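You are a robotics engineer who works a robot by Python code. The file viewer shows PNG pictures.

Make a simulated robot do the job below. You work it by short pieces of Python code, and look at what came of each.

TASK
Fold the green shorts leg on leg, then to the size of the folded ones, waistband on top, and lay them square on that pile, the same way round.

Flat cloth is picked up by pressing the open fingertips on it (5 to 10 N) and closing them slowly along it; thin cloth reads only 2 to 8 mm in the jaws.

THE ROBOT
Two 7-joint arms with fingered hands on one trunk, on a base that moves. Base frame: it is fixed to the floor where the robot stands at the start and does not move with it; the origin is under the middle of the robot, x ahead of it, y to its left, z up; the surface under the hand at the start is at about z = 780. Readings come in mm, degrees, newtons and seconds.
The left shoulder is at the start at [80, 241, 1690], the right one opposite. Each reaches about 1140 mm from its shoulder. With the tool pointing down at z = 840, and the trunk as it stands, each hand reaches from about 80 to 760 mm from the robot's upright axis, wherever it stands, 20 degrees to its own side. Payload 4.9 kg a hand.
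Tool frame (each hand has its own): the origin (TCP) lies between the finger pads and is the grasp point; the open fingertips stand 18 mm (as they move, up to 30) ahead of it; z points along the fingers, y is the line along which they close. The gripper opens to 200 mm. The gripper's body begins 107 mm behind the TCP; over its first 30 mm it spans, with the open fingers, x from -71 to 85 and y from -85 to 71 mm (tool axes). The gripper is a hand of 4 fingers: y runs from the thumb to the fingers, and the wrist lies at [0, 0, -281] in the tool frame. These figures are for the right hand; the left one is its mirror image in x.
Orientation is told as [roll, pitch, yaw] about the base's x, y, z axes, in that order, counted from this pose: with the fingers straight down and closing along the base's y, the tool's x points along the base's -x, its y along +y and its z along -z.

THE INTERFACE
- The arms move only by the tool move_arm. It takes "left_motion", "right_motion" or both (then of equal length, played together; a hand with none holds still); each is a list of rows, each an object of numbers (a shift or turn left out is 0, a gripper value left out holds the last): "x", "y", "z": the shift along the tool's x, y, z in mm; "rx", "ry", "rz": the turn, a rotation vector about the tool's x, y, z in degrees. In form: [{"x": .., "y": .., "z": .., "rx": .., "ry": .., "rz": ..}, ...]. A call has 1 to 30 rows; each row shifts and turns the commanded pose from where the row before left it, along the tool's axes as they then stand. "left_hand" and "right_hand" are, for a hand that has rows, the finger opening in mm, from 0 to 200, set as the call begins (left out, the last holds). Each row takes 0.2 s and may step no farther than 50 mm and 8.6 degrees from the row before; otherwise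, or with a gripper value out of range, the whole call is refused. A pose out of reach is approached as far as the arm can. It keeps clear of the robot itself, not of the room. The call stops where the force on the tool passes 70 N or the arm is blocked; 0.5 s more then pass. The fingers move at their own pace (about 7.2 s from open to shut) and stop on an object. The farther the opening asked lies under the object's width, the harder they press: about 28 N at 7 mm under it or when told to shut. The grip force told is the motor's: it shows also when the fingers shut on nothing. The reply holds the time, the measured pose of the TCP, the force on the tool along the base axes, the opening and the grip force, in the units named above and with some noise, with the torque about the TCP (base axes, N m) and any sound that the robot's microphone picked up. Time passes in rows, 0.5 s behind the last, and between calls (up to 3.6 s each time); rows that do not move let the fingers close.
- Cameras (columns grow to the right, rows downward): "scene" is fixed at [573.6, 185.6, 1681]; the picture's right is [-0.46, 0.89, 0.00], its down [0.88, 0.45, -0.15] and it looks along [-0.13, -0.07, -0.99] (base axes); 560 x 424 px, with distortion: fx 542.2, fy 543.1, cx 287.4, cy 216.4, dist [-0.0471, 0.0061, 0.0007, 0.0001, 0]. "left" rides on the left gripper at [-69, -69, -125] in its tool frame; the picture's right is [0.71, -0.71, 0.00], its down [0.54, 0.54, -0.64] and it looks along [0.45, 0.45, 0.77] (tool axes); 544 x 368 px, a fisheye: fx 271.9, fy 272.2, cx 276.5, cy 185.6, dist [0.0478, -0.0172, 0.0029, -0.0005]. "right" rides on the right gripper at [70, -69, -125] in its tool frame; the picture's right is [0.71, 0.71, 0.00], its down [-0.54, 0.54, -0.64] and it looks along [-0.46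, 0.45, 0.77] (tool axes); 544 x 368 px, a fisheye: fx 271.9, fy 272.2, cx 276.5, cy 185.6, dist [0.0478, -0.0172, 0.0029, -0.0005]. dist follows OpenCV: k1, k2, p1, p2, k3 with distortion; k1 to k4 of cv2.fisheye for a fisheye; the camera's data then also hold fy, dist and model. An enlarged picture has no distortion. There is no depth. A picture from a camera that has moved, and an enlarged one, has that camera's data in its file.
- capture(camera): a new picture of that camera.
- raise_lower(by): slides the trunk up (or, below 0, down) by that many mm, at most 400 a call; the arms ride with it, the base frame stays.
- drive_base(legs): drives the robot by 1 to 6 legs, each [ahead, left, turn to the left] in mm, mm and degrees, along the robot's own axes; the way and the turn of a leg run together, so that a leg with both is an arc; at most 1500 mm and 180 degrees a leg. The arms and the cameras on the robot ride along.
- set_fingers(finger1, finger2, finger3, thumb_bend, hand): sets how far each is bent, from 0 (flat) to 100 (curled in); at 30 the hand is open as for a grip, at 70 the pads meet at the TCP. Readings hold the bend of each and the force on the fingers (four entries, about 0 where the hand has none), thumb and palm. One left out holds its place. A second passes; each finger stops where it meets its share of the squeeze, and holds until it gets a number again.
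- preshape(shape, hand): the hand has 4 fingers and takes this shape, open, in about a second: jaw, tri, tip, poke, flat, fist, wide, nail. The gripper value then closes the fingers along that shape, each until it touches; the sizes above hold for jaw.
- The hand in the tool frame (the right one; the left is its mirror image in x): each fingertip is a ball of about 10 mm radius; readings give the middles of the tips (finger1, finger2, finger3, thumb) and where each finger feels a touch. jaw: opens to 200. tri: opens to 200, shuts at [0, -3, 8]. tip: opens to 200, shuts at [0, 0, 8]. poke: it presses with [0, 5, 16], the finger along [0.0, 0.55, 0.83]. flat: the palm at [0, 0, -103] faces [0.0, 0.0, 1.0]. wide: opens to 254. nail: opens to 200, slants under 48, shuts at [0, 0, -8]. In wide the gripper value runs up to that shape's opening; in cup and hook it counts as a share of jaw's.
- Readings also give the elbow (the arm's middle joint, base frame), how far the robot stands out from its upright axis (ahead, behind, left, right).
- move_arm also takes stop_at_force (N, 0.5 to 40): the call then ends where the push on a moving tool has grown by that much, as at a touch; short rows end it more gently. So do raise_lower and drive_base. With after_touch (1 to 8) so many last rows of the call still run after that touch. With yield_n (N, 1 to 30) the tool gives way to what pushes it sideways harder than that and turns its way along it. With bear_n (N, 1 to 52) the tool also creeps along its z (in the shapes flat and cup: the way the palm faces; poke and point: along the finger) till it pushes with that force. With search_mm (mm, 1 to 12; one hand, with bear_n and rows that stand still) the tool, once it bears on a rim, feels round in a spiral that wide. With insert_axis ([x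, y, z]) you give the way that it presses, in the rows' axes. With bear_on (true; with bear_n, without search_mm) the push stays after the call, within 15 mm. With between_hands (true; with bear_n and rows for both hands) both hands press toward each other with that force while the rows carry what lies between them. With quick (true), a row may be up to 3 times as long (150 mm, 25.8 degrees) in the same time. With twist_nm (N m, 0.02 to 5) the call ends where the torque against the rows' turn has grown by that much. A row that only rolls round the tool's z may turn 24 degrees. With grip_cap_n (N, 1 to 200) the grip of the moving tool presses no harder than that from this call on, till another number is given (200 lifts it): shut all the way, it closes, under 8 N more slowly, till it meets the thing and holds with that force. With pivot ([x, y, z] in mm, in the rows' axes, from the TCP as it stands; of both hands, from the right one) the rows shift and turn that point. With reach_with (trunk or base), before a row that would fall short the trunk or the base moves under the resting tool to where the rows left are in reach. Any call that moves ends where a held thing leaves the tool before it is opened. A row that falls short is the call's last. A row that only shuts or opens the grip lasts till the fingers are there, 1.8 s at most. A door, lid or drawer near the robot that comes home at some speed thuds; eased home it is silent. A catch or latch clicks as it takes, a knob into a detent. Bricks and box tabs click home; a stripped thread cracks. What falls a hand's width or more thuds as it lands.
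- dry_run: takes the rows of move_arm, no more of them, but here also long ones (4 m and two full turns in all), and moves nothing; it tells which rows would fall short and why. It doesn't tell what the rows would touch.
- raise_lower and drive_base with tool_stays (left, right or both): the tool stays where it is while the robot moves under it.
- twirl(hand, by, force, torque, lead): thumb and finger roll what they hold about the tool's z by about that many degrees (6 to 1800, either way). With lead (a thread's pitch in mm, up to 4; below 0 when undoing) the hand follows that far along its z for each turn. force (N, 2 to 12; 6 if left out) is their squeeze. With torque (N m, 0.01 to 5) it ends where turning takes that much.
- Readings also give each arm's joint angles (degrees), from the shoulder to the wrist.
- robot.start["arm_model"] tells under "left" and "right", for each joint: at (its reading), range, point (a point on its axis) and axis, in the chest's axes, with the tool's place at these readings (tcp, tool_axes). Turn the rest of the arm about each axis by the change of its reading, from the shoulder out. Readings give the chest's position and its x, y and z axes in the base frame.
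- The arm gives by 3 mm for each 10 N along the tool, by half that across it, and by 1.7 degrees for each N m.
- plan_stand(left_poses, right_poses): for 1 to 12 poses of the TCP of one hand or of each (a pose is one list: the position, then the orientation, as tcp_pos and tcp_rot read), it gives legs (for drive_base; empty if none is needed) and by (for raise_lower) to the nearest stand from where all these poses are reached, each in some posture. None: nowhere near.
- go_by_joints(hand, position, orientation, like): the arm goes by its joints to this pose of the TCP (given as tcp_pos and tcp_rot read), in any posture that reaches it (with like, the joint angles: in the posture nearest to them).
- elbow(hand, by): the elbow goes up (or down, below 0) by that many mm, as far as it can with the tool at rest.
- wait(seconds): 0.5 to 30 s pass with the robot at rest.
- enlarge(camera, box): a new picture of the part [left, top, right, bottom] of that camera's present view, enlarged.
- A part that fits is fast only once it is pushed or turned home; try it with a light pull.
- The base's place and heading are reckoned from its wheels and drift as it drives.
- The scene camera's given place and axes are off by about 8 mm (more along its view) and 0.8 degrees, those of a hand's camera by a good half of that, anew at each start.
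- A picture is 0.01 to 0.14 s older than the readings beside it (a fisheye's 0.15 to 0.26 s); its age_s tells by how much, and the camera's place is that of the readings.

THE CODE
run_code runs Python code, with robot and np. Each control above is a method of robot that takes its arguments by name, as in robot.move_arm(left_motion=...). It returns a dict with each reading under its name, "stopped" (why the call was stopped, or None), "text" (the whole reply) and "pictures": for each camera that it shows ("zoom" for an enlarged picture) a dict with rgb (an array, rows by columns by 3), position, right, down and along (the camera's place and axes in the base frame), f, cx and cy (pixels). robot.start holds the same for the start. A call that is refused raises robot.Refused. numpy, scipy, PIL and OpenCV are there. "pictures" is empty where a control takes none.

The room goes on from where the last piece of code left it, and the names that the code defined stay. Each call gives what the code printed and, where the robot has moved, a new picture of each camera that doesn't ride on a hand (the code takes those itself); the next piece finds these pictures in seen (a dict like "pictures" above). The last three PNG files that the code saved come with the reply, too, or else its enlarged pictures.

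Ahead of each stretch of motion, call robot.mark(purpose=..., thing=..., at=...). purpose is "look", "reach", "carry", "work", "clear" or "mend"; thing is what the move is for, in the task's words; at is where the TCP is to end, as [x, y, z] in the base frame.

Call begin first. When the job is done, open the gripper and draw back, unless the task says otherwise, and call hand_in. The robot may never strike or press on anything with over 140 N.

Request:
begin()

```text
The code runs in /workdir/runs/start0.
clock: 0.0
left_tcp_pos: [523.4, 431.0, 1101.7]
left_tcp_rot: [0.1, 0.0, -0.1]
left_wrist_force: [0.0, 0.0, 0.0]
left_moment: [0.0, 0.0, 0.0]
left_width: 199.8
left_finger_force: 0.0
left_shape: jaw
left_bend: [30.0, 30.0, 30.0, 30.0]
left_finger forces: [0.0, 0.0, 0.0, 0.0, 0.1, 0.0]
left_fingertips: [[-110.5, 0.3, 8.8], [0.7, 109.4, 7.8], [110.6, -0.5, 8.1], [-0.3, -110.0, 7.7]]
left_joint angles: [-43.1, 44.6, 100.2, 109.2, -43.8, -96.6, 22.4]
left_elbow: [333.0, 60.0, 1366.0]
right_tcp_pos: [584.2, -60.5, 1038.0]
right_tcp_rot: [0.0, 0.1, 0.0]
right_wrist_force: [0.0, 0.0, 0.0]
right_moment: [0.0, 0.0, 0.0]
right_width: 199.8
right_finger_force: 0.0
right_shape: jaw
right_bend: [30.0, 30.0, 30.0, 30.0]
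right_finger forces: [0.0, 0.1, 0.0, 0.0, 0.1, 0.0]
right_fingertips: [[109.1, 0.2, 8.0], [0.0, 109.4, 7.5], [-108.4, 0.3, 7.9], [-0.2, -110.0, 8.0]]
right_joint angles: [37.6, 26.9, -78.9, 94.3, 26.6, -98.7, -45.6]
right_elbow: [271.0, -337.0, 1294.0]
trunk travel left (down, up): [-707.0, 133.0]
robot x, y, heading: [1.1, -4.4, -0.1]
stands out: [700.0, 300.0, 550.0, 420.0]
chest position: [6.6, -0.1, 1689.4]
chest axes: [[1.0, -0.0001, -0.0039], [0.0001, 1.0, 0.0], [0.0039, 0.0, 1.0]]
at 0 s; pictures: scene
```

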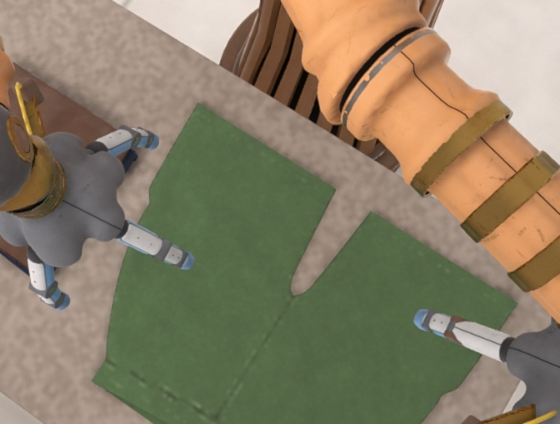

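```python
from PIL import Image
import cv2, json
print(robot.start.keys())
print(robot.start['arm_model'])
def save(p,name,scale=2):
    im=Image.fromarray(p['rgb']); im=im.resize((im.width*scale,im.height*scale),Image.LANCZOS); im.save(name)
P0={}
for c in ['scene','left','right']:
    r=robot.capture(camera=c); P0[c]=r['pictures'][c]
    print({k:v for k,v in P0[c].items() if k!='rgb'})
    save(P0[c],c+'0.png')
```

```text
dict_keys(['stopped', 'text', 'clock', 'left_tcp_pos', 'left_tcp_rot', 'left_wrist_force', 'left_moment', 'left_width', 'left_finger_force', 'left_shape', 'left_bend', 'left_finger forces', 'left_fingertips', 'left_joint angles', 'left_elbow', 'right_tcp_pos', 'right_tcp_rot', 'right_wrist_force', 'right_moment', 'right_width', 'right_finger_force', 'right_shape', 'right_bend', 'right_finger forces', 'right_fingertips', 'right_joint angles', 'right_elbow', 'trunk travel left (down, up)', 'robot x, y, heading', 'stands out', 'chest position', 'chest axes', 'pictures', 'arm_model'])
{'left': {'at': [-43.11, 44.56, 100.2, 109.21, -43.84, -96.57, 22.44], 'range': [[-107.0, 107.0], [-66.0, 124.0], [-147.0, 147.0], [2.0, 147.0], [-164.0, 164.0], [-115.0, 115.0], [-172.0, 172.0]], 'point': [[72.9, 241.0, 110.7], [73.4, 241.0, 0.4], [142.5, 176.7, -94.9], [327.7, 59.9, -322.3], [405.9, 173.3, -336.1], [512.3, 430.9, -302.8], [512.9, 430.9, -372.8]], 'axis': [[-0.0039, 0.0, 1.0], [-0.6834, -0.73, -0.0027], [-0.515, 0.4795, 0.7105], [0.6302, -0.35, 0.6931], [-0.3792, -0.9177, -0.1186], [0.9238, -0.3827, 0.0074], [-0.0084, -0.001, 1.0]], 'slides': [False, False, False, False, False, False, False], 'tcp': [514.7, 431.2, -583.5], 'tool_axes': [[-1.0, 0.0012, -0.0084], [0.0012, 1.0, 0.001], [0.0084, 0.001, -1.0]]}, 'right': {'at': [37.57, 26.91, -78.87, 94.26, 26.58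, -98.7, -45.59], 'range': [[-107.0, 107.0], [-66.0, 124.0], [-147.0, 147.0], [2.0, 147.0], [-164.0, 164.0], [-115.0, 115.0], [-172.0, 172.0]], 'point': [[72.9, -240.9, 110.8], [73.4, -240.9, 0.4], [121.9, -277.9, -119.0], [265.7, -336.4, -394.0], [376.1, -254.4, -409.8], [574.1, -60.3, -366.0], [574.6, -60.3, -436.0]], 'axis': [[0.0039, 0.0, -1.0], [-0.6097, -0.7926, -0.0024], [0.3622, -0.276, -0.8903], [0.5741, -0.6864, 0.4463], [0.7053, 0.6915, 0.1561], [0.6995, -0.7146, 0.0049], [0.0069, 0.0, -1.0]], 'slides': [False, False, False, False, False, False, False], 'tcp': [576.1, -60.3, -646.7], 'tool_axes': [[-1.0, 0.0004, -0.0069], [0.0004, 1.0, 0.0], [0.0069, 0.0, -1.0]]}}
{'position': array([ 573.6,  185.6, 1681. ]), 'right': array([-0.4599,  0.888 ,  0.    ]), 'down': array([ 0.8778,  0.4547, -0.151 ]), 'along': array([-0.134 , -0.0694, -0.9885]), 'f': 542.2, 'cx': 287.4, 'cy': 216.4, 'fy': 543.1, 'dist': array([-0.0471,  0.0061,  0.0007,  0.0001,  0.    ]), 'model': 'radial', 'age_s': 0.074}
{'position': array([ 593.3,  360.7, 1227.2]), 'right': array([-0.7083, -0.7059, -0.0018]), 'down': array([-0.5413,  0.5414,  0.6433]), 'along': array([-0.4531,  0.4566, -0.7656]), 'f': 271.9, 'cx': 276.5, 'cy': 185.6, 'fy': 272.2, 'dist': array([ 0.0478, -0.0172,  0.0029, -0.0005]), 'model': 'fisheye', 'age_s': 0.187}
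{'position': array([ 514.2, -129.6, 1162.6]), 'right': array([-0.7065,  0.7078,  0.0009]), 'down': array([0.5424, 0.5407, 0.643 ]), 'along': array([ 0.4546,  0.4547, -0.7659]), 'f': 271.9, 'cx': 276.5, 'cy': 185.6, 'fy': 272.2, 'dist': array([ 0.0478, -0.0172,  0.0029, -0.0005]), 'model': 'fisheye', 'age_s': 0.188}
at 0 s; pictures: scene0.png, left0.png, right0.png
```

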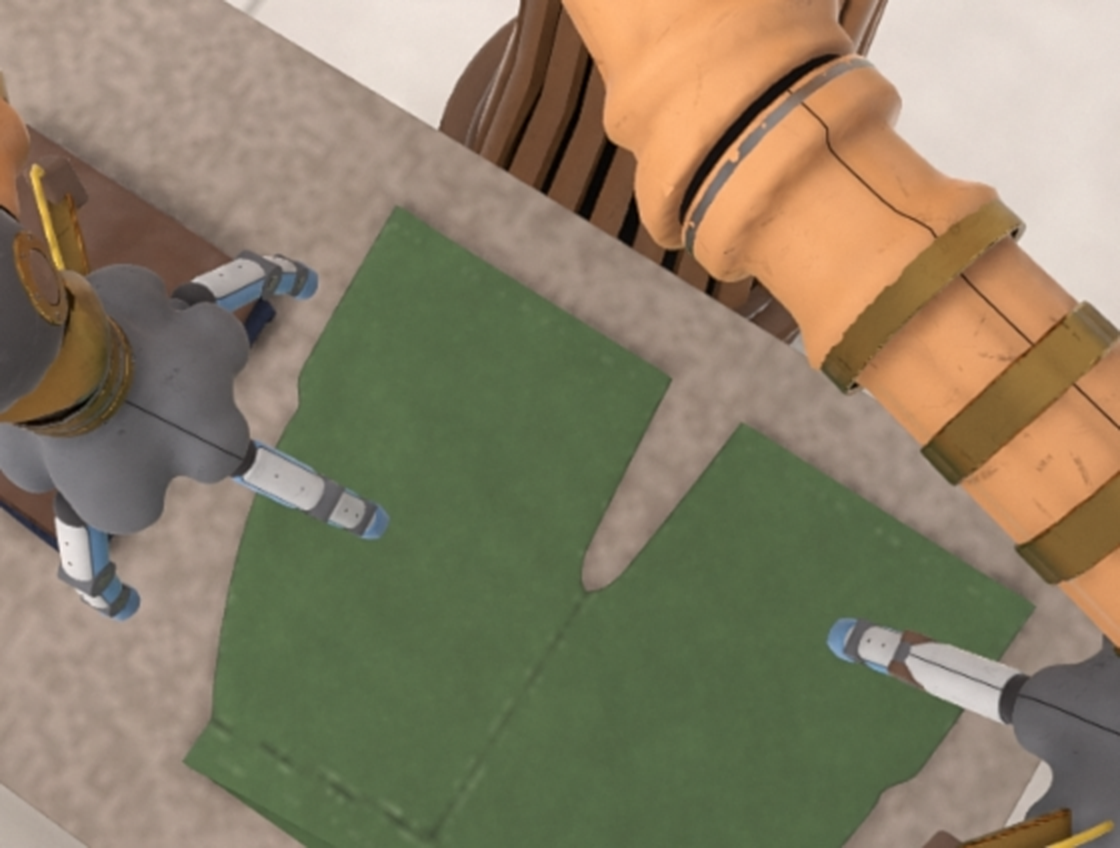

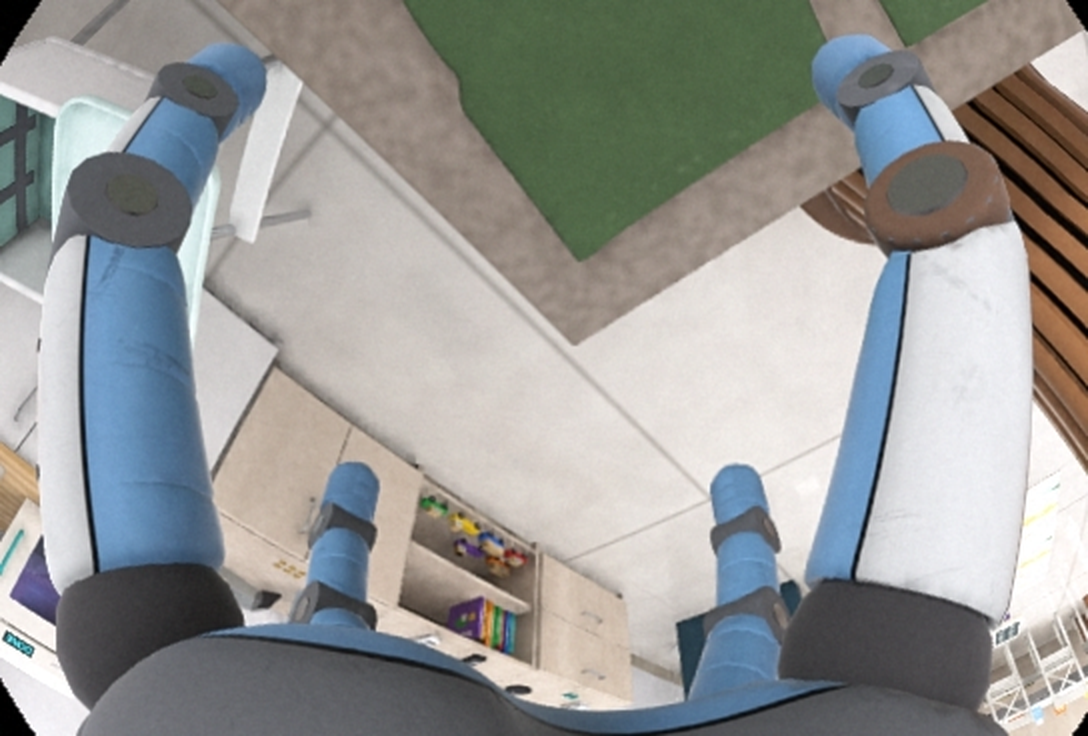

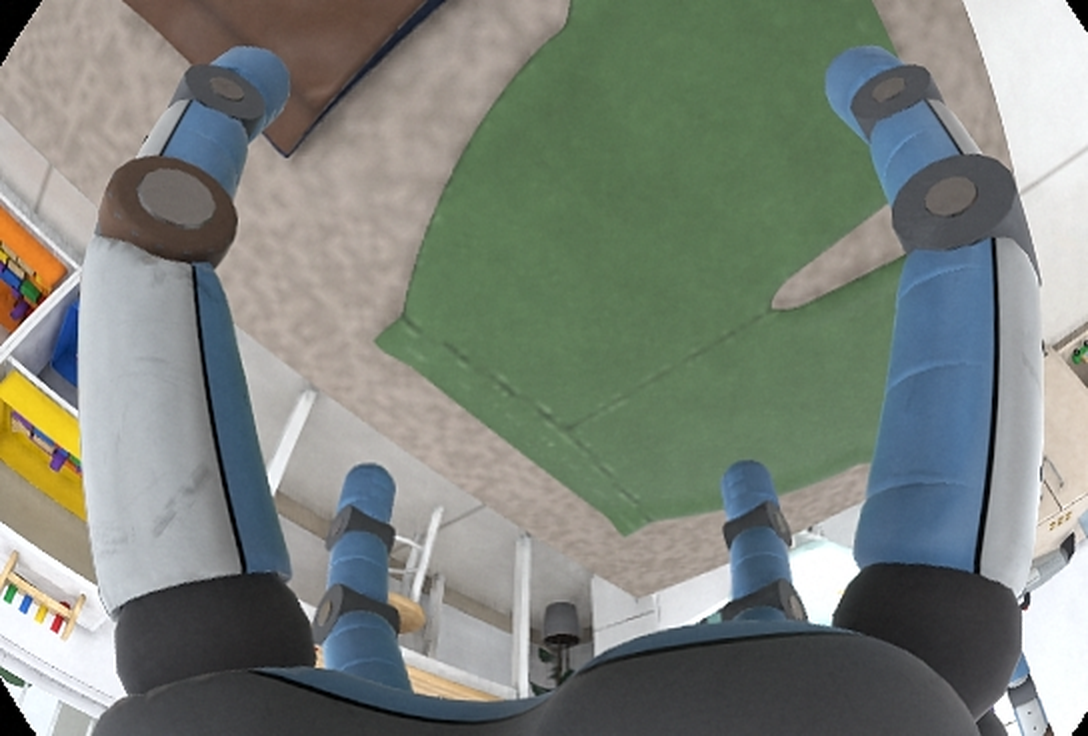

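```python
def proj(p,X):
    X=np.asarray(X,float); d=X-np.array(p['position'])
    R=np.array([p['right'],p['down'],p['along']])
    c=d@R.T
    x=c[...,0]/c[...,2]; y=c[...,1]/c[...,2]
    m=p.get('model'); D=p.get('dist')
    fy=p.get('fy',p['f'])
    if m=='fisheye':
        rr=np.hypot(c[...,0],c[...,1]); th=np.arctan2(rr,c[...,2])
        td=th*(1+D[0]*th**2+D[1]*th**4+D[2]*th**6+D[3]*th**8)
        x=c[...,0]/np.maximum(rr,1e-9)*td; y=c[...,1]/np.maximum(rr,1e-9)*td
    elif D is not None and m is not None:
        r2=x*x+y*y; k=1+D[0]*r2+D[1]*r2**2+D[4]*r2**3
        x,y=x*k+2*D[2]*x*y+D[3]*(r2+2*x*x), y*k+D[2]*(r2+2*y*y)+2*D[3]*x*y
    return np.stack([x*p['f']+p['cx'],y*fy+p['cy']],-1)
def ray(p,uv):
    u,v=uv; fy=p.get('fy',p['f'])
    K=np.array([[p['f'],0,p['cx']],[0,fy,p['cy']],[0,0,1]])
    m=p.get('model'); D=p.get('dist')
    if m=='fisheye':
        x=(u-p['cx'])/p['f']; y=(v-p['cy'])/fy; td=np.hypot(x,y); th=td
        for i in range(20):
            th-= (th*(1+D[0]*th**2+D[1]*th**4+D[2]*th**6+D[3]*th**8)-td)/(1+3*D[0]*th**2+5*D[1]*th**4+7*D[2]*th**6+9*D[3]*th**8)
        c=np.array([np.sin(th)*x/td,np.sin(th)*y/td,np.cos(th)])
    elif m is not None and D is not None:
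        n=cv2.undistortPoints(np.array([[[u,v]]],float),K,np.array(D,float))[0,0]; c=np.array([n[0],n[1],1])
    else:
        c=np.array([(u-p['cx'])/p['f'],(v-p['cy'])/fy,1])
    d=c@np.array([p['right'],p['down'],p['along']]); return d/np.linalg.norm(d)
def onz(p,uv,z=780):
    d=ray(p,uv); o=np.array(p['position']); return o+d*(z-o[2])/d[2]
def ortho(p,name=None,z=780,xr=(250,1000),yr=(-500,650),s=1.0,grid=50):
    # picture: up = +x, left = +y
    xs=np.arange(xr[1],xr[0],-1/s); ys=np.arange(yr[1],yr[0],-1/s)
    X,Y=np.meshgrid(xs,ys,indexing='ij'); W=np.stack([X,Y,np.full_like(X,z)],-1)
    uv=proj(p,W).astype(np.float32)
    im=cv2.remap(p['rgb'],uv[...,0],uv[...,1],cv2.INTER_CUBIC)
    if grid:
        ov=im.copy()
        for x in range(int(np.ceil(xr[0]/grid))*grid,xr[1],grid):
            r=int(round((xr[1]-x)*s)); cv2.line(ov,(0,r),(ov.shape[1],r),(255,255,255),1)
        for y in range(int(np.ceil(yr[0]/grid))*grid,yr[1],grid):
            c=int(round((yr[1]-y)*s)); cv2.line(ov,(c,0),(c,ov.shape[0]),(255,255,255),1)
        im=cv2.addWeighted(im,0.78,ov,0.22,0)
        for x in range(int(np.ceil(xr[0]/grid))*grid,xr[1],grid):
            r=int(round((xr[1]-x)*s)); cv2.putText(im,str(x),(0,r),0,0.4,(255,255,0),1)
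        for y in range(int(np.ceil(yr[0]/grid))*grid,yr[1],grid):
            c=int(round((yr[1]-y)*s)); cv2.putText(im,str(y),(c-12,12),0,0.4,(255,255,0),1)
    if name: Image.fromarray(im).save(name)
    return im
for c in P0: ortho(P0[c],'o_'+c+'.png')
```

```text
at 0 s; pictures: o_scene.png, o_left.png, o_right.png
```

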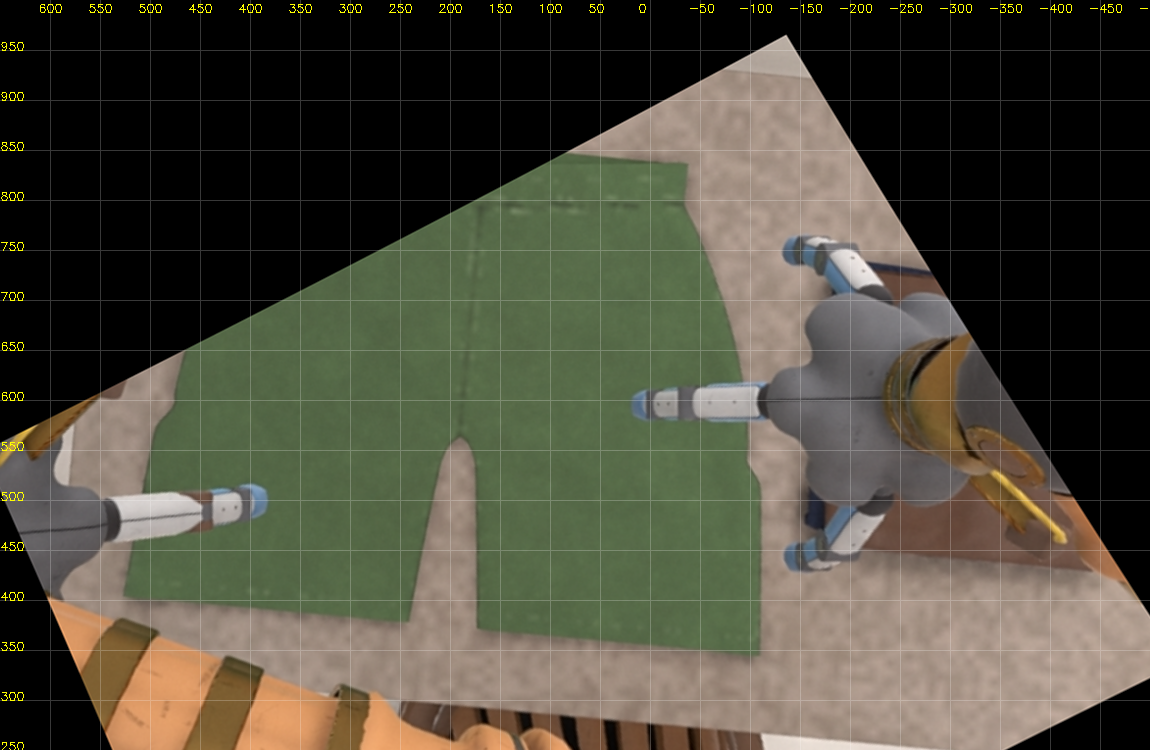

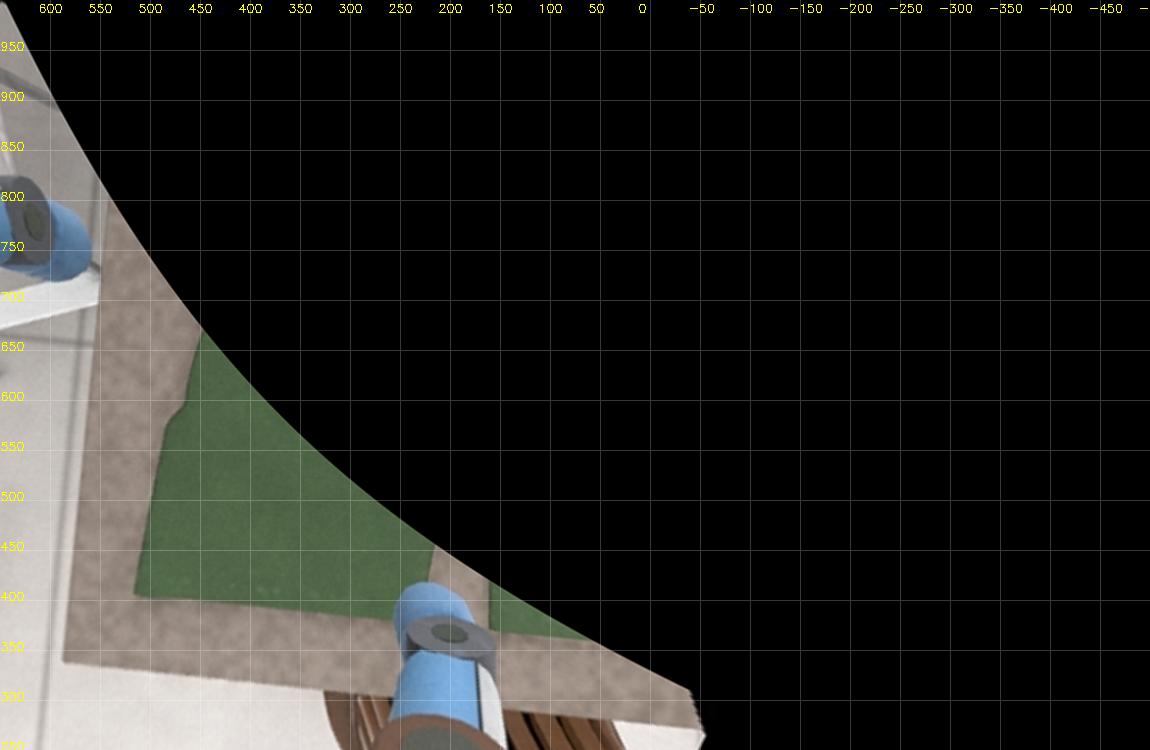

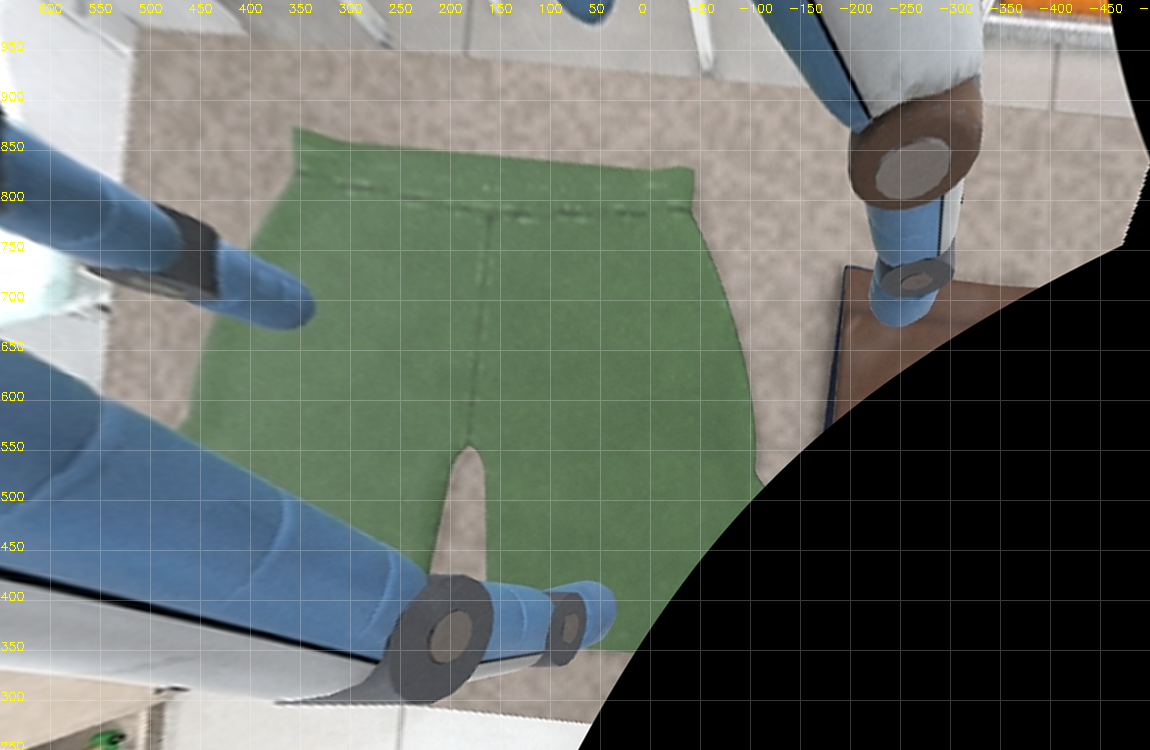

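```python
r=robot.enlarge(camera='scene',box=[0,40,190,330]); Image.fromarray(r['pictures']['zoom']['rgb']).save('z1.png')
print(r['pictures']['zoom']['rgb'].shape)
r=robot.enlarge(camera='right',box=[40,0,260,110]); Image.fromarray(r['pictures']['zoom']['rgb']).save('z2.png')
r=robot.enlarge(camera='right',box=[170,130,370,290]); Image.fromarray(r['pictures']['zoom']['rgb']).save('z3.png')
```

```text
(420, 560, 3)
at 0 s; pictures: z1.png, z2.png, z3.png
```

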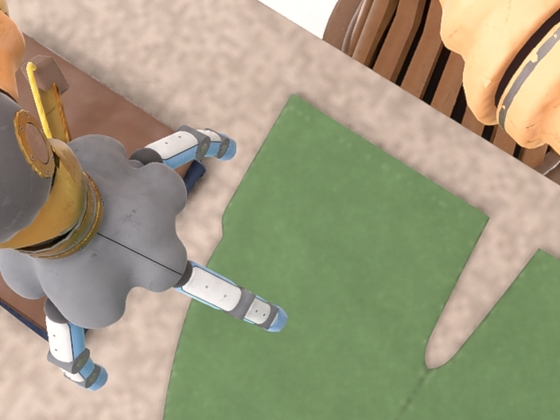

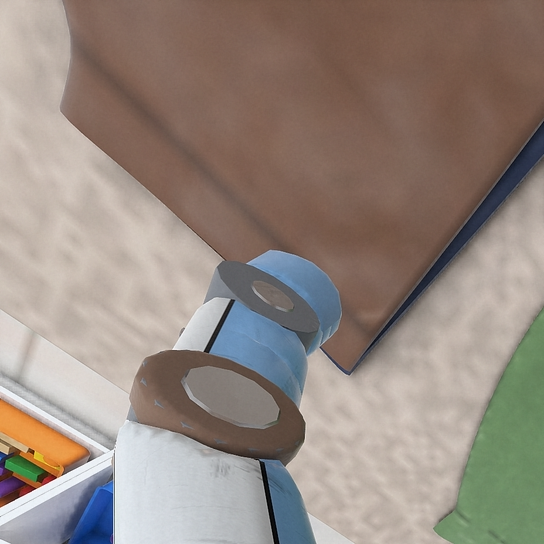

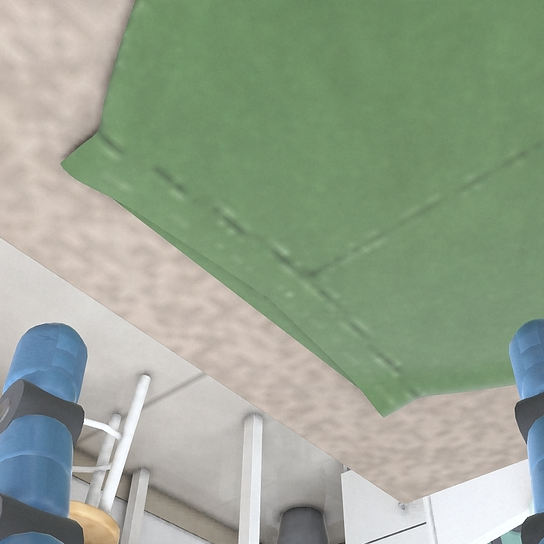

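```python
Z=[]
for box in ([40,0,260,110],[0,0,200,200],[140,0,320,100]):
    r=robot.enlarge(camera='right',box=box); p=r['pictures']['zoom']; Z.append(p)
    print({k:v for k,v in p.items() if k!='rgb'})
ortho(Z[0],'a.png',z=795,xr=(380,820),yr=(-560,-60),s=2)
ortho(Z[1],'b.png',z=795,xr=(380,820),yr=(-560,-60),s=2)
r=robot.enlarge(camera='scene',box=[0,40,150,300]); p=r['pictures']['zoom']
ortho(p,'c.png',z=795,xr=(380,820),yr=(-560,-60),s=2)
```

```text
{'position': array([ 514.2, -129.6, 1162.6]), 'right': array([-0.7065,  0.7078,  0.0009]), 'down': array([0.5424, 0.5407, 0.643 ]), 'along': array([ 0.4546,  0.4547, -0.7659]), 'f': 398.0, 'cx': 568.5, 'cy': 551.2, 'age_s': 0.188}
{'position': array([ 514.2, -129.6, 1162.6]), 'right': array([-0.7065,  0.7078,  0.0009]), 'down': array([0.5424, 0.5407, 0.643 ]), 'along': array([ 0.4546,  0.4547, -0.7659]), 'f': 244.7, 'cx': 524.6, 'cy': 524.6, 'age_s': 0.188}
{'position': array([ 514.2, -129.6, 1162.6]), 'right': array([-0.7065,  0.7078,  0.0009]), 'down': array([0.5424, 0.5407, 0.643 ]), 'along': array([ 0.4546,  0.4547, -0.7659]), 'f': 655.0, 'cx': 420.9, 'cy': 664.6, 'age_s': 0.188}
at 0 s; pictures: a.png, b.png, c.png
```

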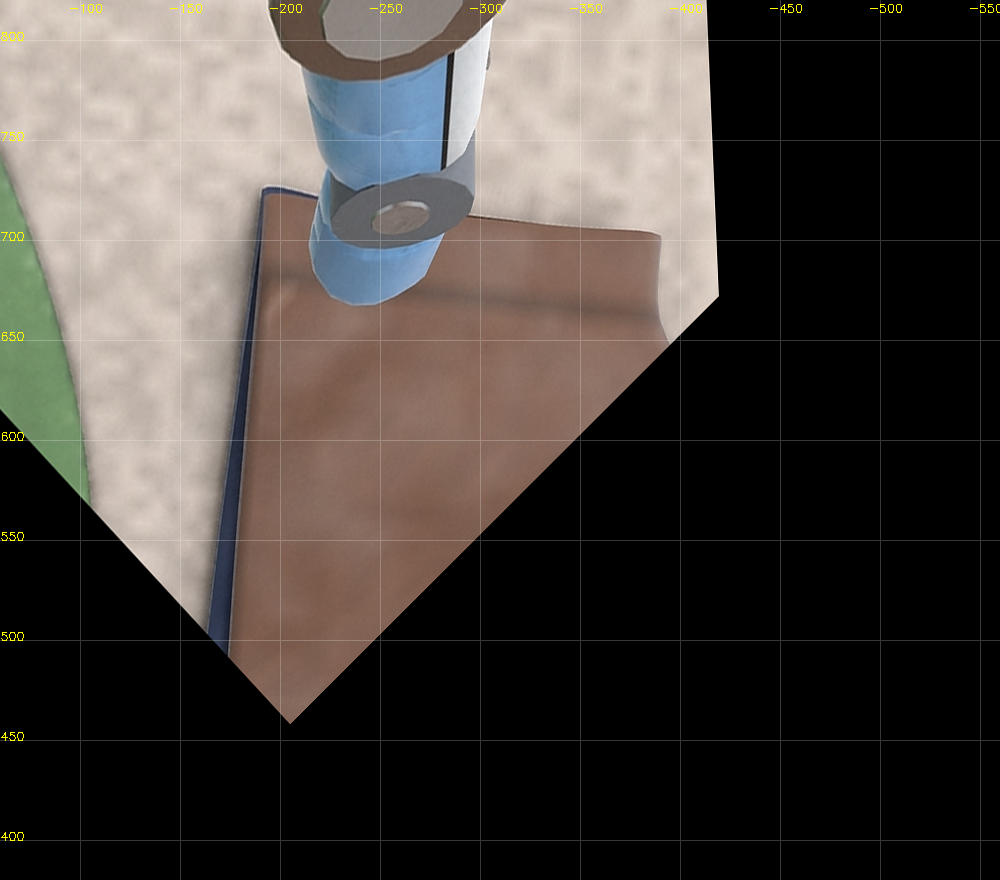

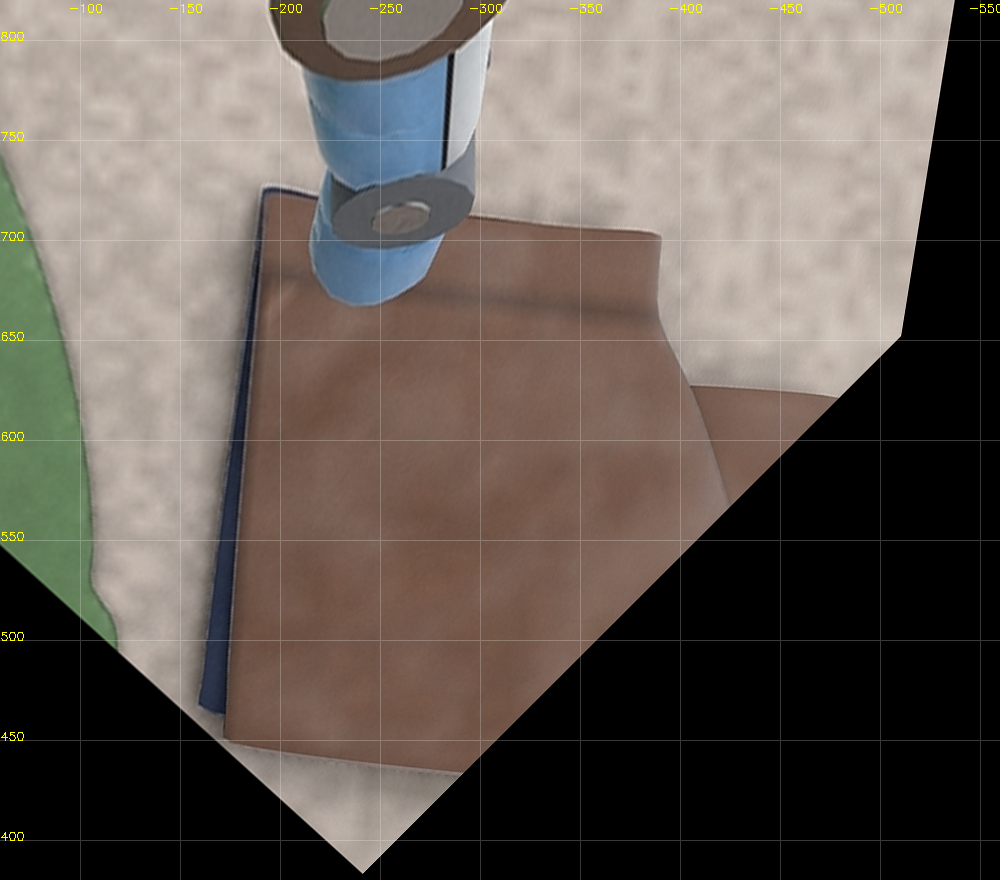

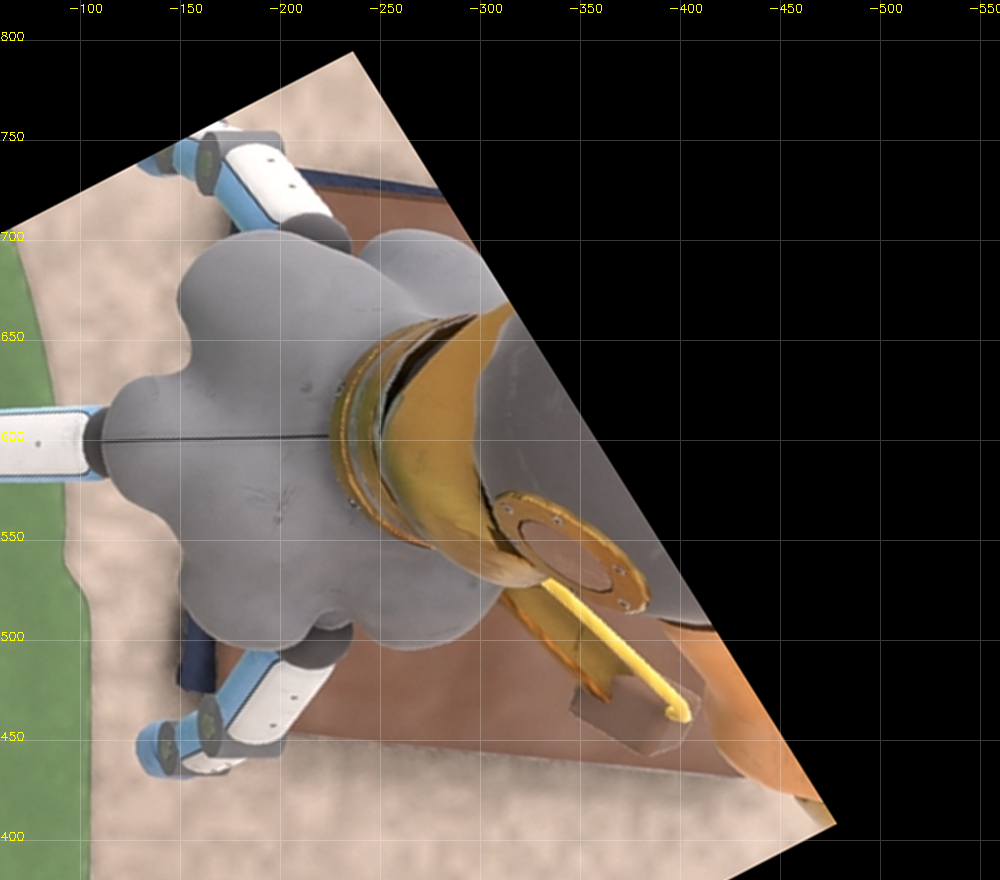

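```python
r=robot.enlarge(camera='scene',box=[220,170,400,310]); a=r['pictures']['zoom']; Image.fromarray(a['rgb']).save('z1.png')
r=robot.enlarge(camera='scene',box=[80,320,240,424]); b=r['pictures']['zoom']; Image.fromarray(b['rgb']).save('z2.png')
r=robot.enlarge(camera='left',box=[300,0,544,368]); c=r['pictures']['zoom']; Image.fromarray(c['rgb']).save('z3.png')
for z in (0,100,200,300):
    print(z,[onz(P0['scene'],uv,z).round() for uv in [(220,65),(228,42),(245,20),(400,165)]],[onz(P0['left'],uv,z).round() for uv in [(402,104),(415,118),(435,122)]])
for c_,uv in [('left',(288,172)),('left',(291,130))]: print(onz(P0[c_],uv))
```

```text
0 [array([   1., -361.,    0.]), array([ -83., -376.,    0.]), array([-178., -364.,    0.]), array([ 33., 310.,  -0.])] [array([-202.,  261.,    0.]), array([-322.,  245.,    0.]), array([-425.,  161.,    0.])]
100 [array([  35., -329.,  100.]), array([ -44., -343.,  100.]), array([-134., -331.,  100.]), array([ 66., 303., 100.])] [array([-137.,  269.,  100.]), array([-247.,  254.,  100.]), array([-342.,  177.,  100.])]
200 [array([  69., -296.,  200.]), array([  -5., -310.,  200.]), array([ -89., -298.,  200.]), array([ 98., 296., 200.])] [array([-72., 278., 200.]), array([-173.,  264.,  200.]), array([-259.,  193.,  200.])]
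300 [array([ 103., -264.,  300.]), array([  34., -276.,  300.]), array([ -44., -266.,  300.]), array([130., 288., 300.])] [array([ -7., 286., 300.]), array([-98., 273., 300.]), array([-176.,  210.,  300.])]
[337.70238141 584.68990845 780.        ]
[404.5468845 513.1745175 780.       ]
at 0 s; pictures: z1.png, z2.png, z3.png
```

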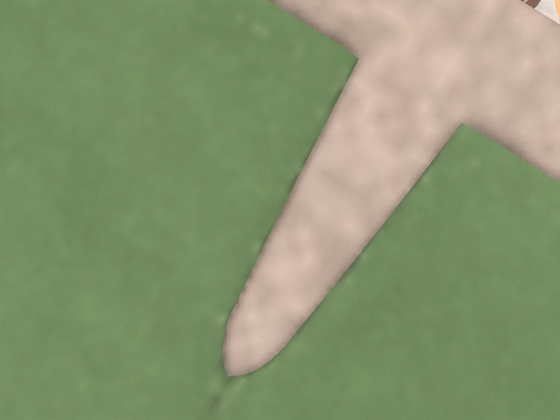

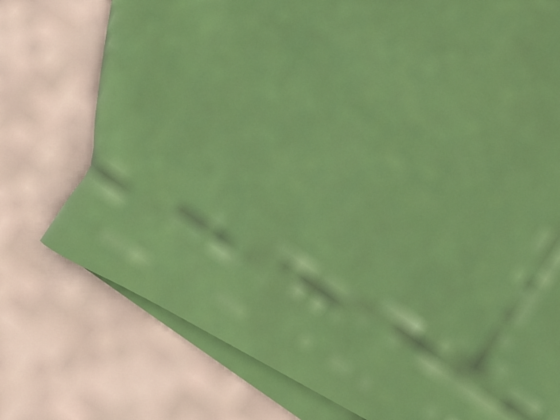

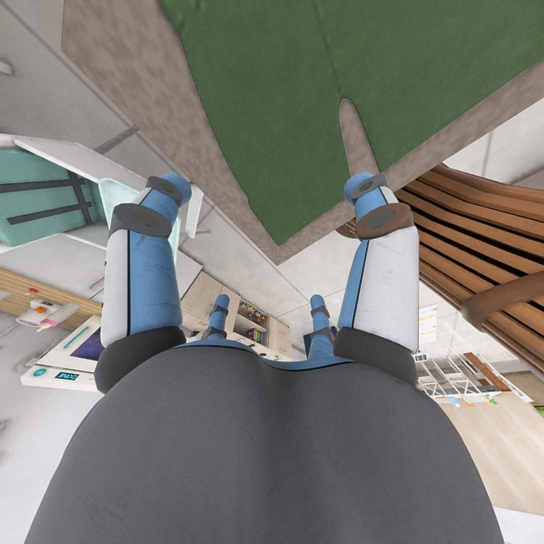

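```python
ortho(c,'o_left.png',xr=(280,950),yr=(-150,650),s=1.3)
def axdist(p,uv):
    d=ray(p,uv); o=np.array(p['position']); t=-(o[:2]@d[:2])/(d[:2]@d[:2]); q=o+t*d; return q.round(),np.hypot(*q[:2]).round()
for uv in [(259,5),(255,25),(236,73),(441,2),(430,28),(398,162)]: print('scene',axdist(P0['scene'],uv))
for uv in [(420,172),(540,165),(415,222),(470,295),(540,345)]: print('left',axdist(c,uv))
r=robot.enlarge(camera='left',box=[0,0,544,368]); cl=r['pictures']['zoom']; save(cl,'z1.png')
r=robot.enlarge(camera='right',box=[0,0,544,368]); cr=r['pictures']['zoom']; 
ortho(cr,'o_right.png',xr=(280,950),yr=(-600,400),s=1.1,z=790)
```

```text
scene (array([  85., -131.,  682.]), np.float64(157.0))
scene (array([  95., -140.,  610.]), np.float64(169.0))
scene (array([ 149., -175.,  434.]), np.float64(230.0))
scene (array([  1., 189., 819.]), np.float64(189.0))
scene (array([  2., 193., 733.]), np.float64(193.0))
scene (array([ 62., 293., 105.]), np.float64(300.0))
left (array([  95., -102.,  484.]), np.float64(139.0))
left (array([ 116., -116.,  808.]), np.float64(164.0))
left (array([-19.,  36., 627.]), np.float64(40.0))
left (array([-49., 149., 975.]), np.float64(157.0))
left (array([ -50.,  155., 1114.]), np.float64(163.0))
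at 0 s; pictures: o_left.png, z1.png, o_right.png
```

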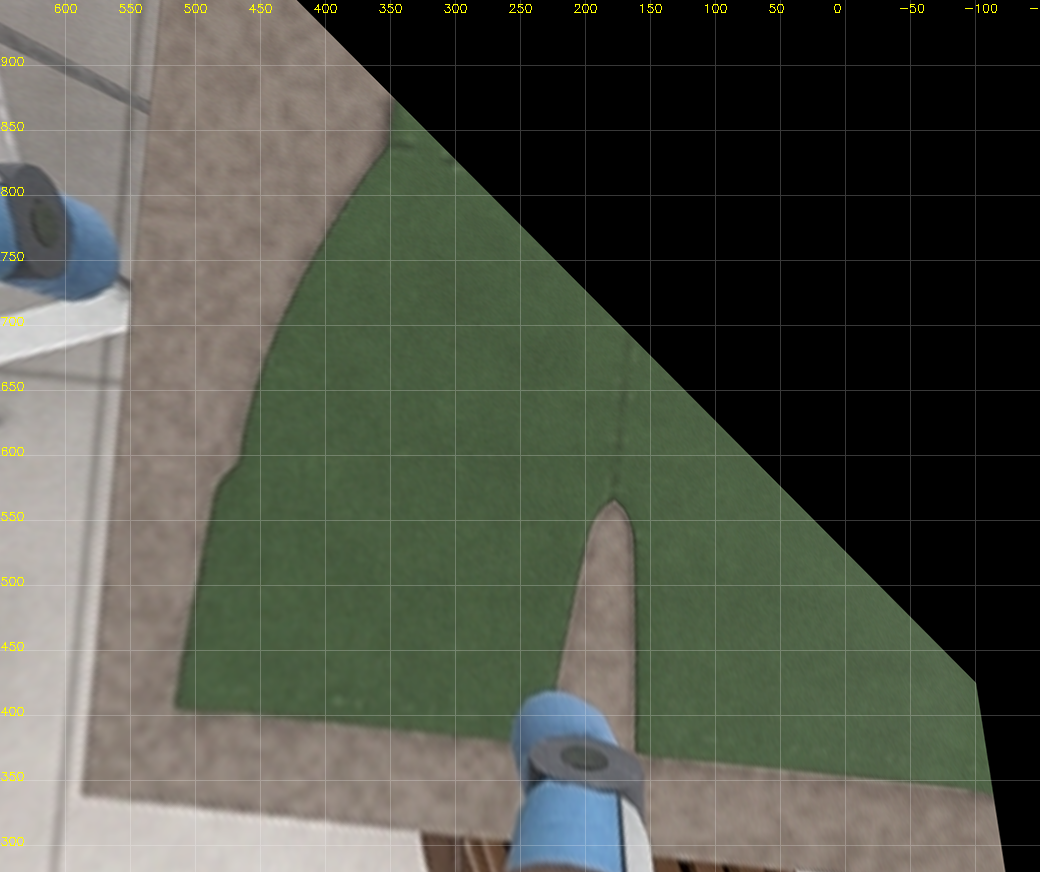

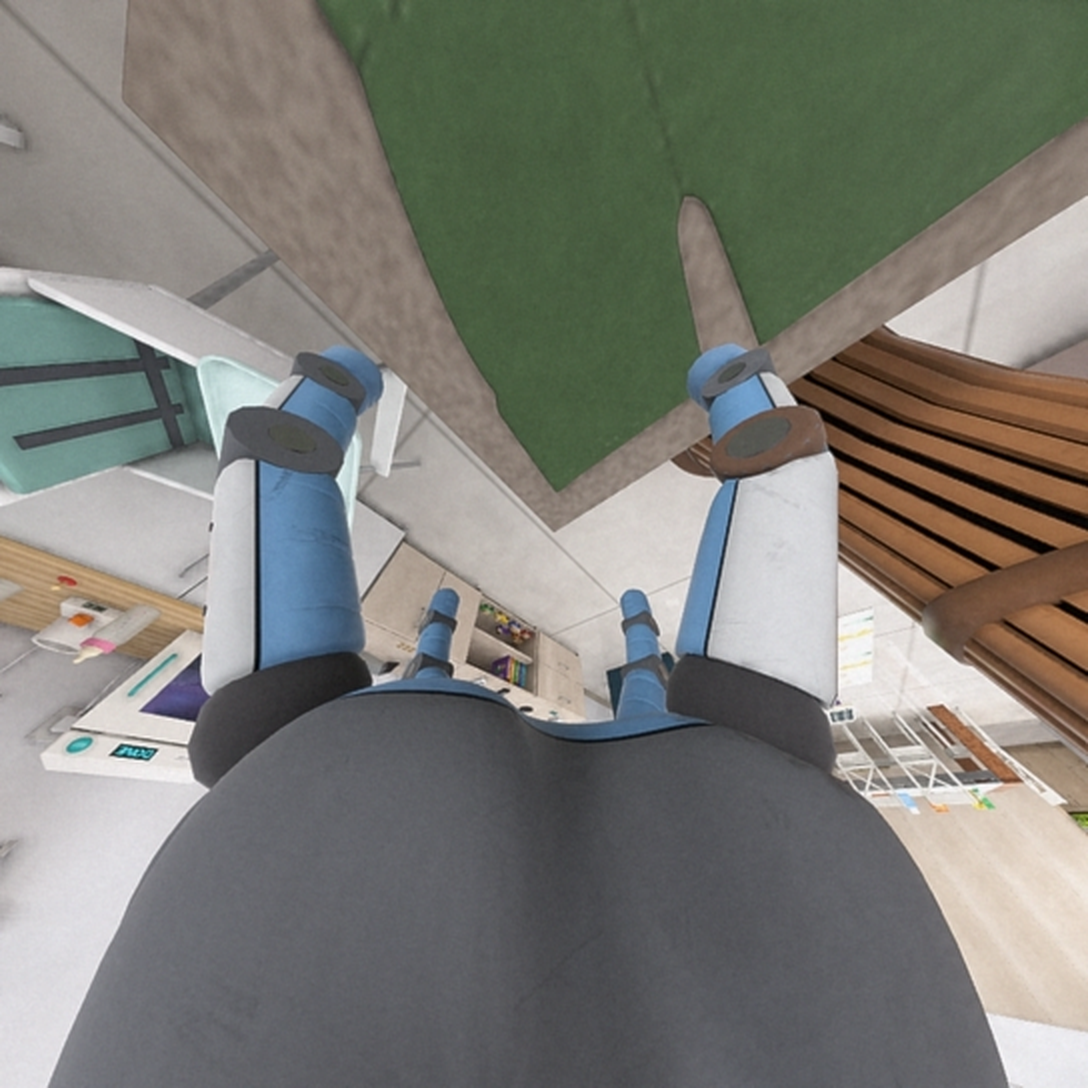

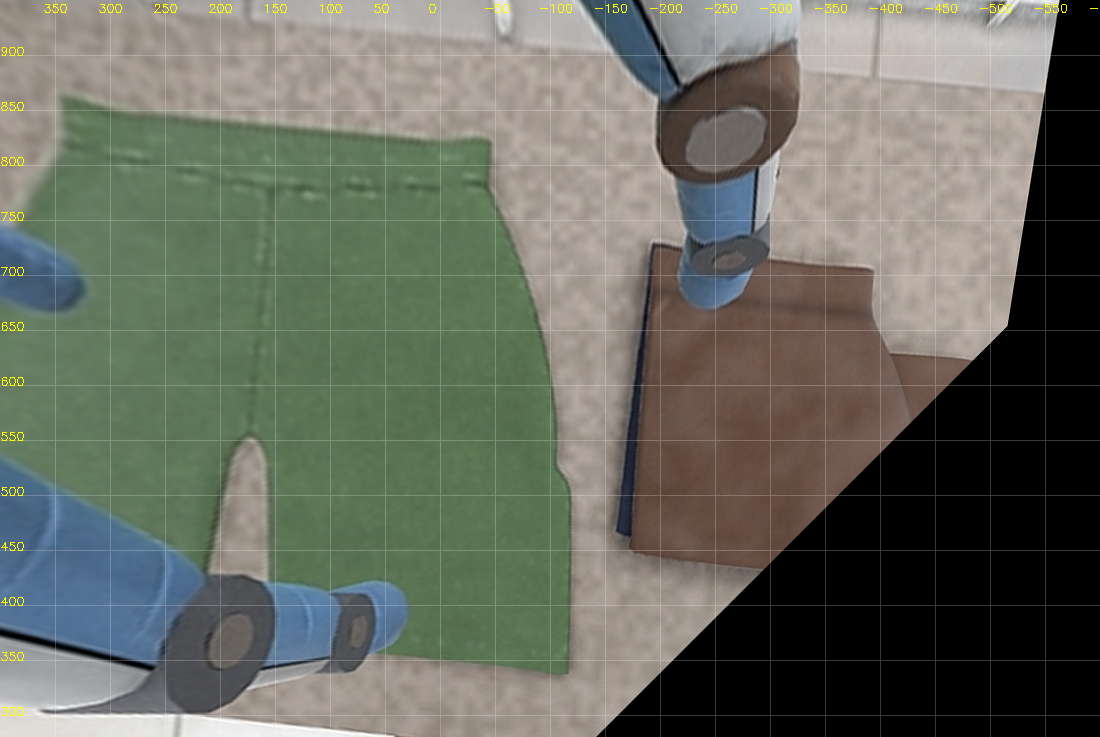

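```python
from scipy.spatial.transform import Rotation as Rot
from scipy.optimize import least_squares
AM=robot.start['arm_model']
R0=np.diag([-1.,1,-1])
def rpy2R(r): return Rot.from_euler('xyz',r,degrees=True).as_matrix()@R0
def R2rpy(R): return Rot.from_matrix(R@R0.T).as_euler('xyz',degrees=True)
def Rz(a): return Rot.from_euler('z',a,degrees=True).as_matrix()
def Rx(a): return Rot.from_euler('x',a,degrees=True).as_matrix()
def Ry(a): return Rot.from_euler('y',a,degrees=True).as_matrix()
def fk(h,q):
    m=AM[h]; R=np.eye(3); t=np.zeros(3); pts=[]
    for i in range(7):
        p=np.array(m['point'][i]); a=np.array(m['axis'][i]); a=a/np.linalg.norm(a)
        pts.append(R@p+t)
        Ri=Rot.from_rotvec(a*np.radians(q[i]-m['at'][i])).as_matrix()
        t=R@(p-Ri@p)+t; R=R@Ri
    return R@np.array(m['tcp'])+t, R@np.array(m['tool_axes']).T, np.array(pts)
for h in AM:
    p,R,pts=fk(h,AM[h]['at']); print(h,np.linalg.norm(pts[3]-pts[1]),np.linalg.norm(pts[5]-pts[3]))
# shorts frame
O=np.array([374.5,197.]); ANG=-5.0
eu=np.array([np.cos(np.radians(ANG)),np.sin(np.radians(ANG))]); ev=np.array([-eu[1],eu[0]])
def S(u,v,z=780): return np.array([*(O+u*eu+v*ev),z])
def Si(p): d=np.array(p[:2])-O; return np.array([d@eu,d@ev]).round(1)
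for n,p in dict(LH=(405,515),RH=(344,-119),LW=(876,352),RW=(830,-44),C=(561,179),LI=(379,229),RI=(370,161)).items(): print(n,Si(p))
def pose(p,yaw,tilt=0): return [*map(float,p),*map(float,R2rpy(Rz(yaw)@Rx(tilt)@R0))]
Lp=[pose(S(452,175,800),-5),pose(S(452,0,980),-5,15),pose(S(452,-180,810),-5,30)]
Rp=[pose(S(30,290,800),-5),pose(S(30,0,1080),-5,15),pose(S(30,-295,810),-5,30)]
print(Lp,Rp)
print(robot.plan_stand(left_poses=Lp,right_poses=Rp))
print(robot.plan_stand(left_poses=Rp,right_poses=Lp))
```

```text
left 448.9999888641424 414.8474538911863
right 449.0555644906318 414.8804285574339
LH [  2.7 319.4]
RH [  -2.8 -317.5]
LW [486.1 198.1]
RW [ 474.8 -200.4]
C [187.4  -1.7]
LI [ 1.7 32.3]
RI [ -1.3 -36.3]
[[840.0322585183092, 331.93967644411396, 800.0, 0.0, 0.0, -5.0], [824.7800035374689, 157.6056042780585, 980.0, 15.000000000000002, 1.2722218725854067e-14, -5.0], [809.0919698428904, -21.709441378455693, 810.0, 30.000000000000004, 0.0, -5.0000000000000036]] [[429.6610063395732, 483.28179016417647, 800.0, 0.0, 0.0, -5.0], [404.38584094275234, 194.38532771757025, 1080.0, 15.000000000000002, 1.2722218725854067e-14, -5.0], [378.67489683219316, -99.4921082194947, 810.0, 30.000000000000004, 0.0, -5.0000000000000036]]
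{'stopped': None, 'text': 'legs: [[150.0, 225.0, 0.0], [0.0, 0.0, -30.0]]\nby: -600.0', 'legs': [[150.0, 225.0, 0.0], [0.0, 0.0, -30.0]], 'by': -600.0, 'pictures': {}}
{'stopped': None, 'text': 'legs: [[75.0, 225.0, 0.0], [0.0, 0.0, 15.0]]\nby: -700.0', 'legs': [[75.0, 225.0, 0.0], [0.0, 0.0, 15.0]], 'by': -700.0, 'pictures': {}}
at 0 s; pictures: scene
```

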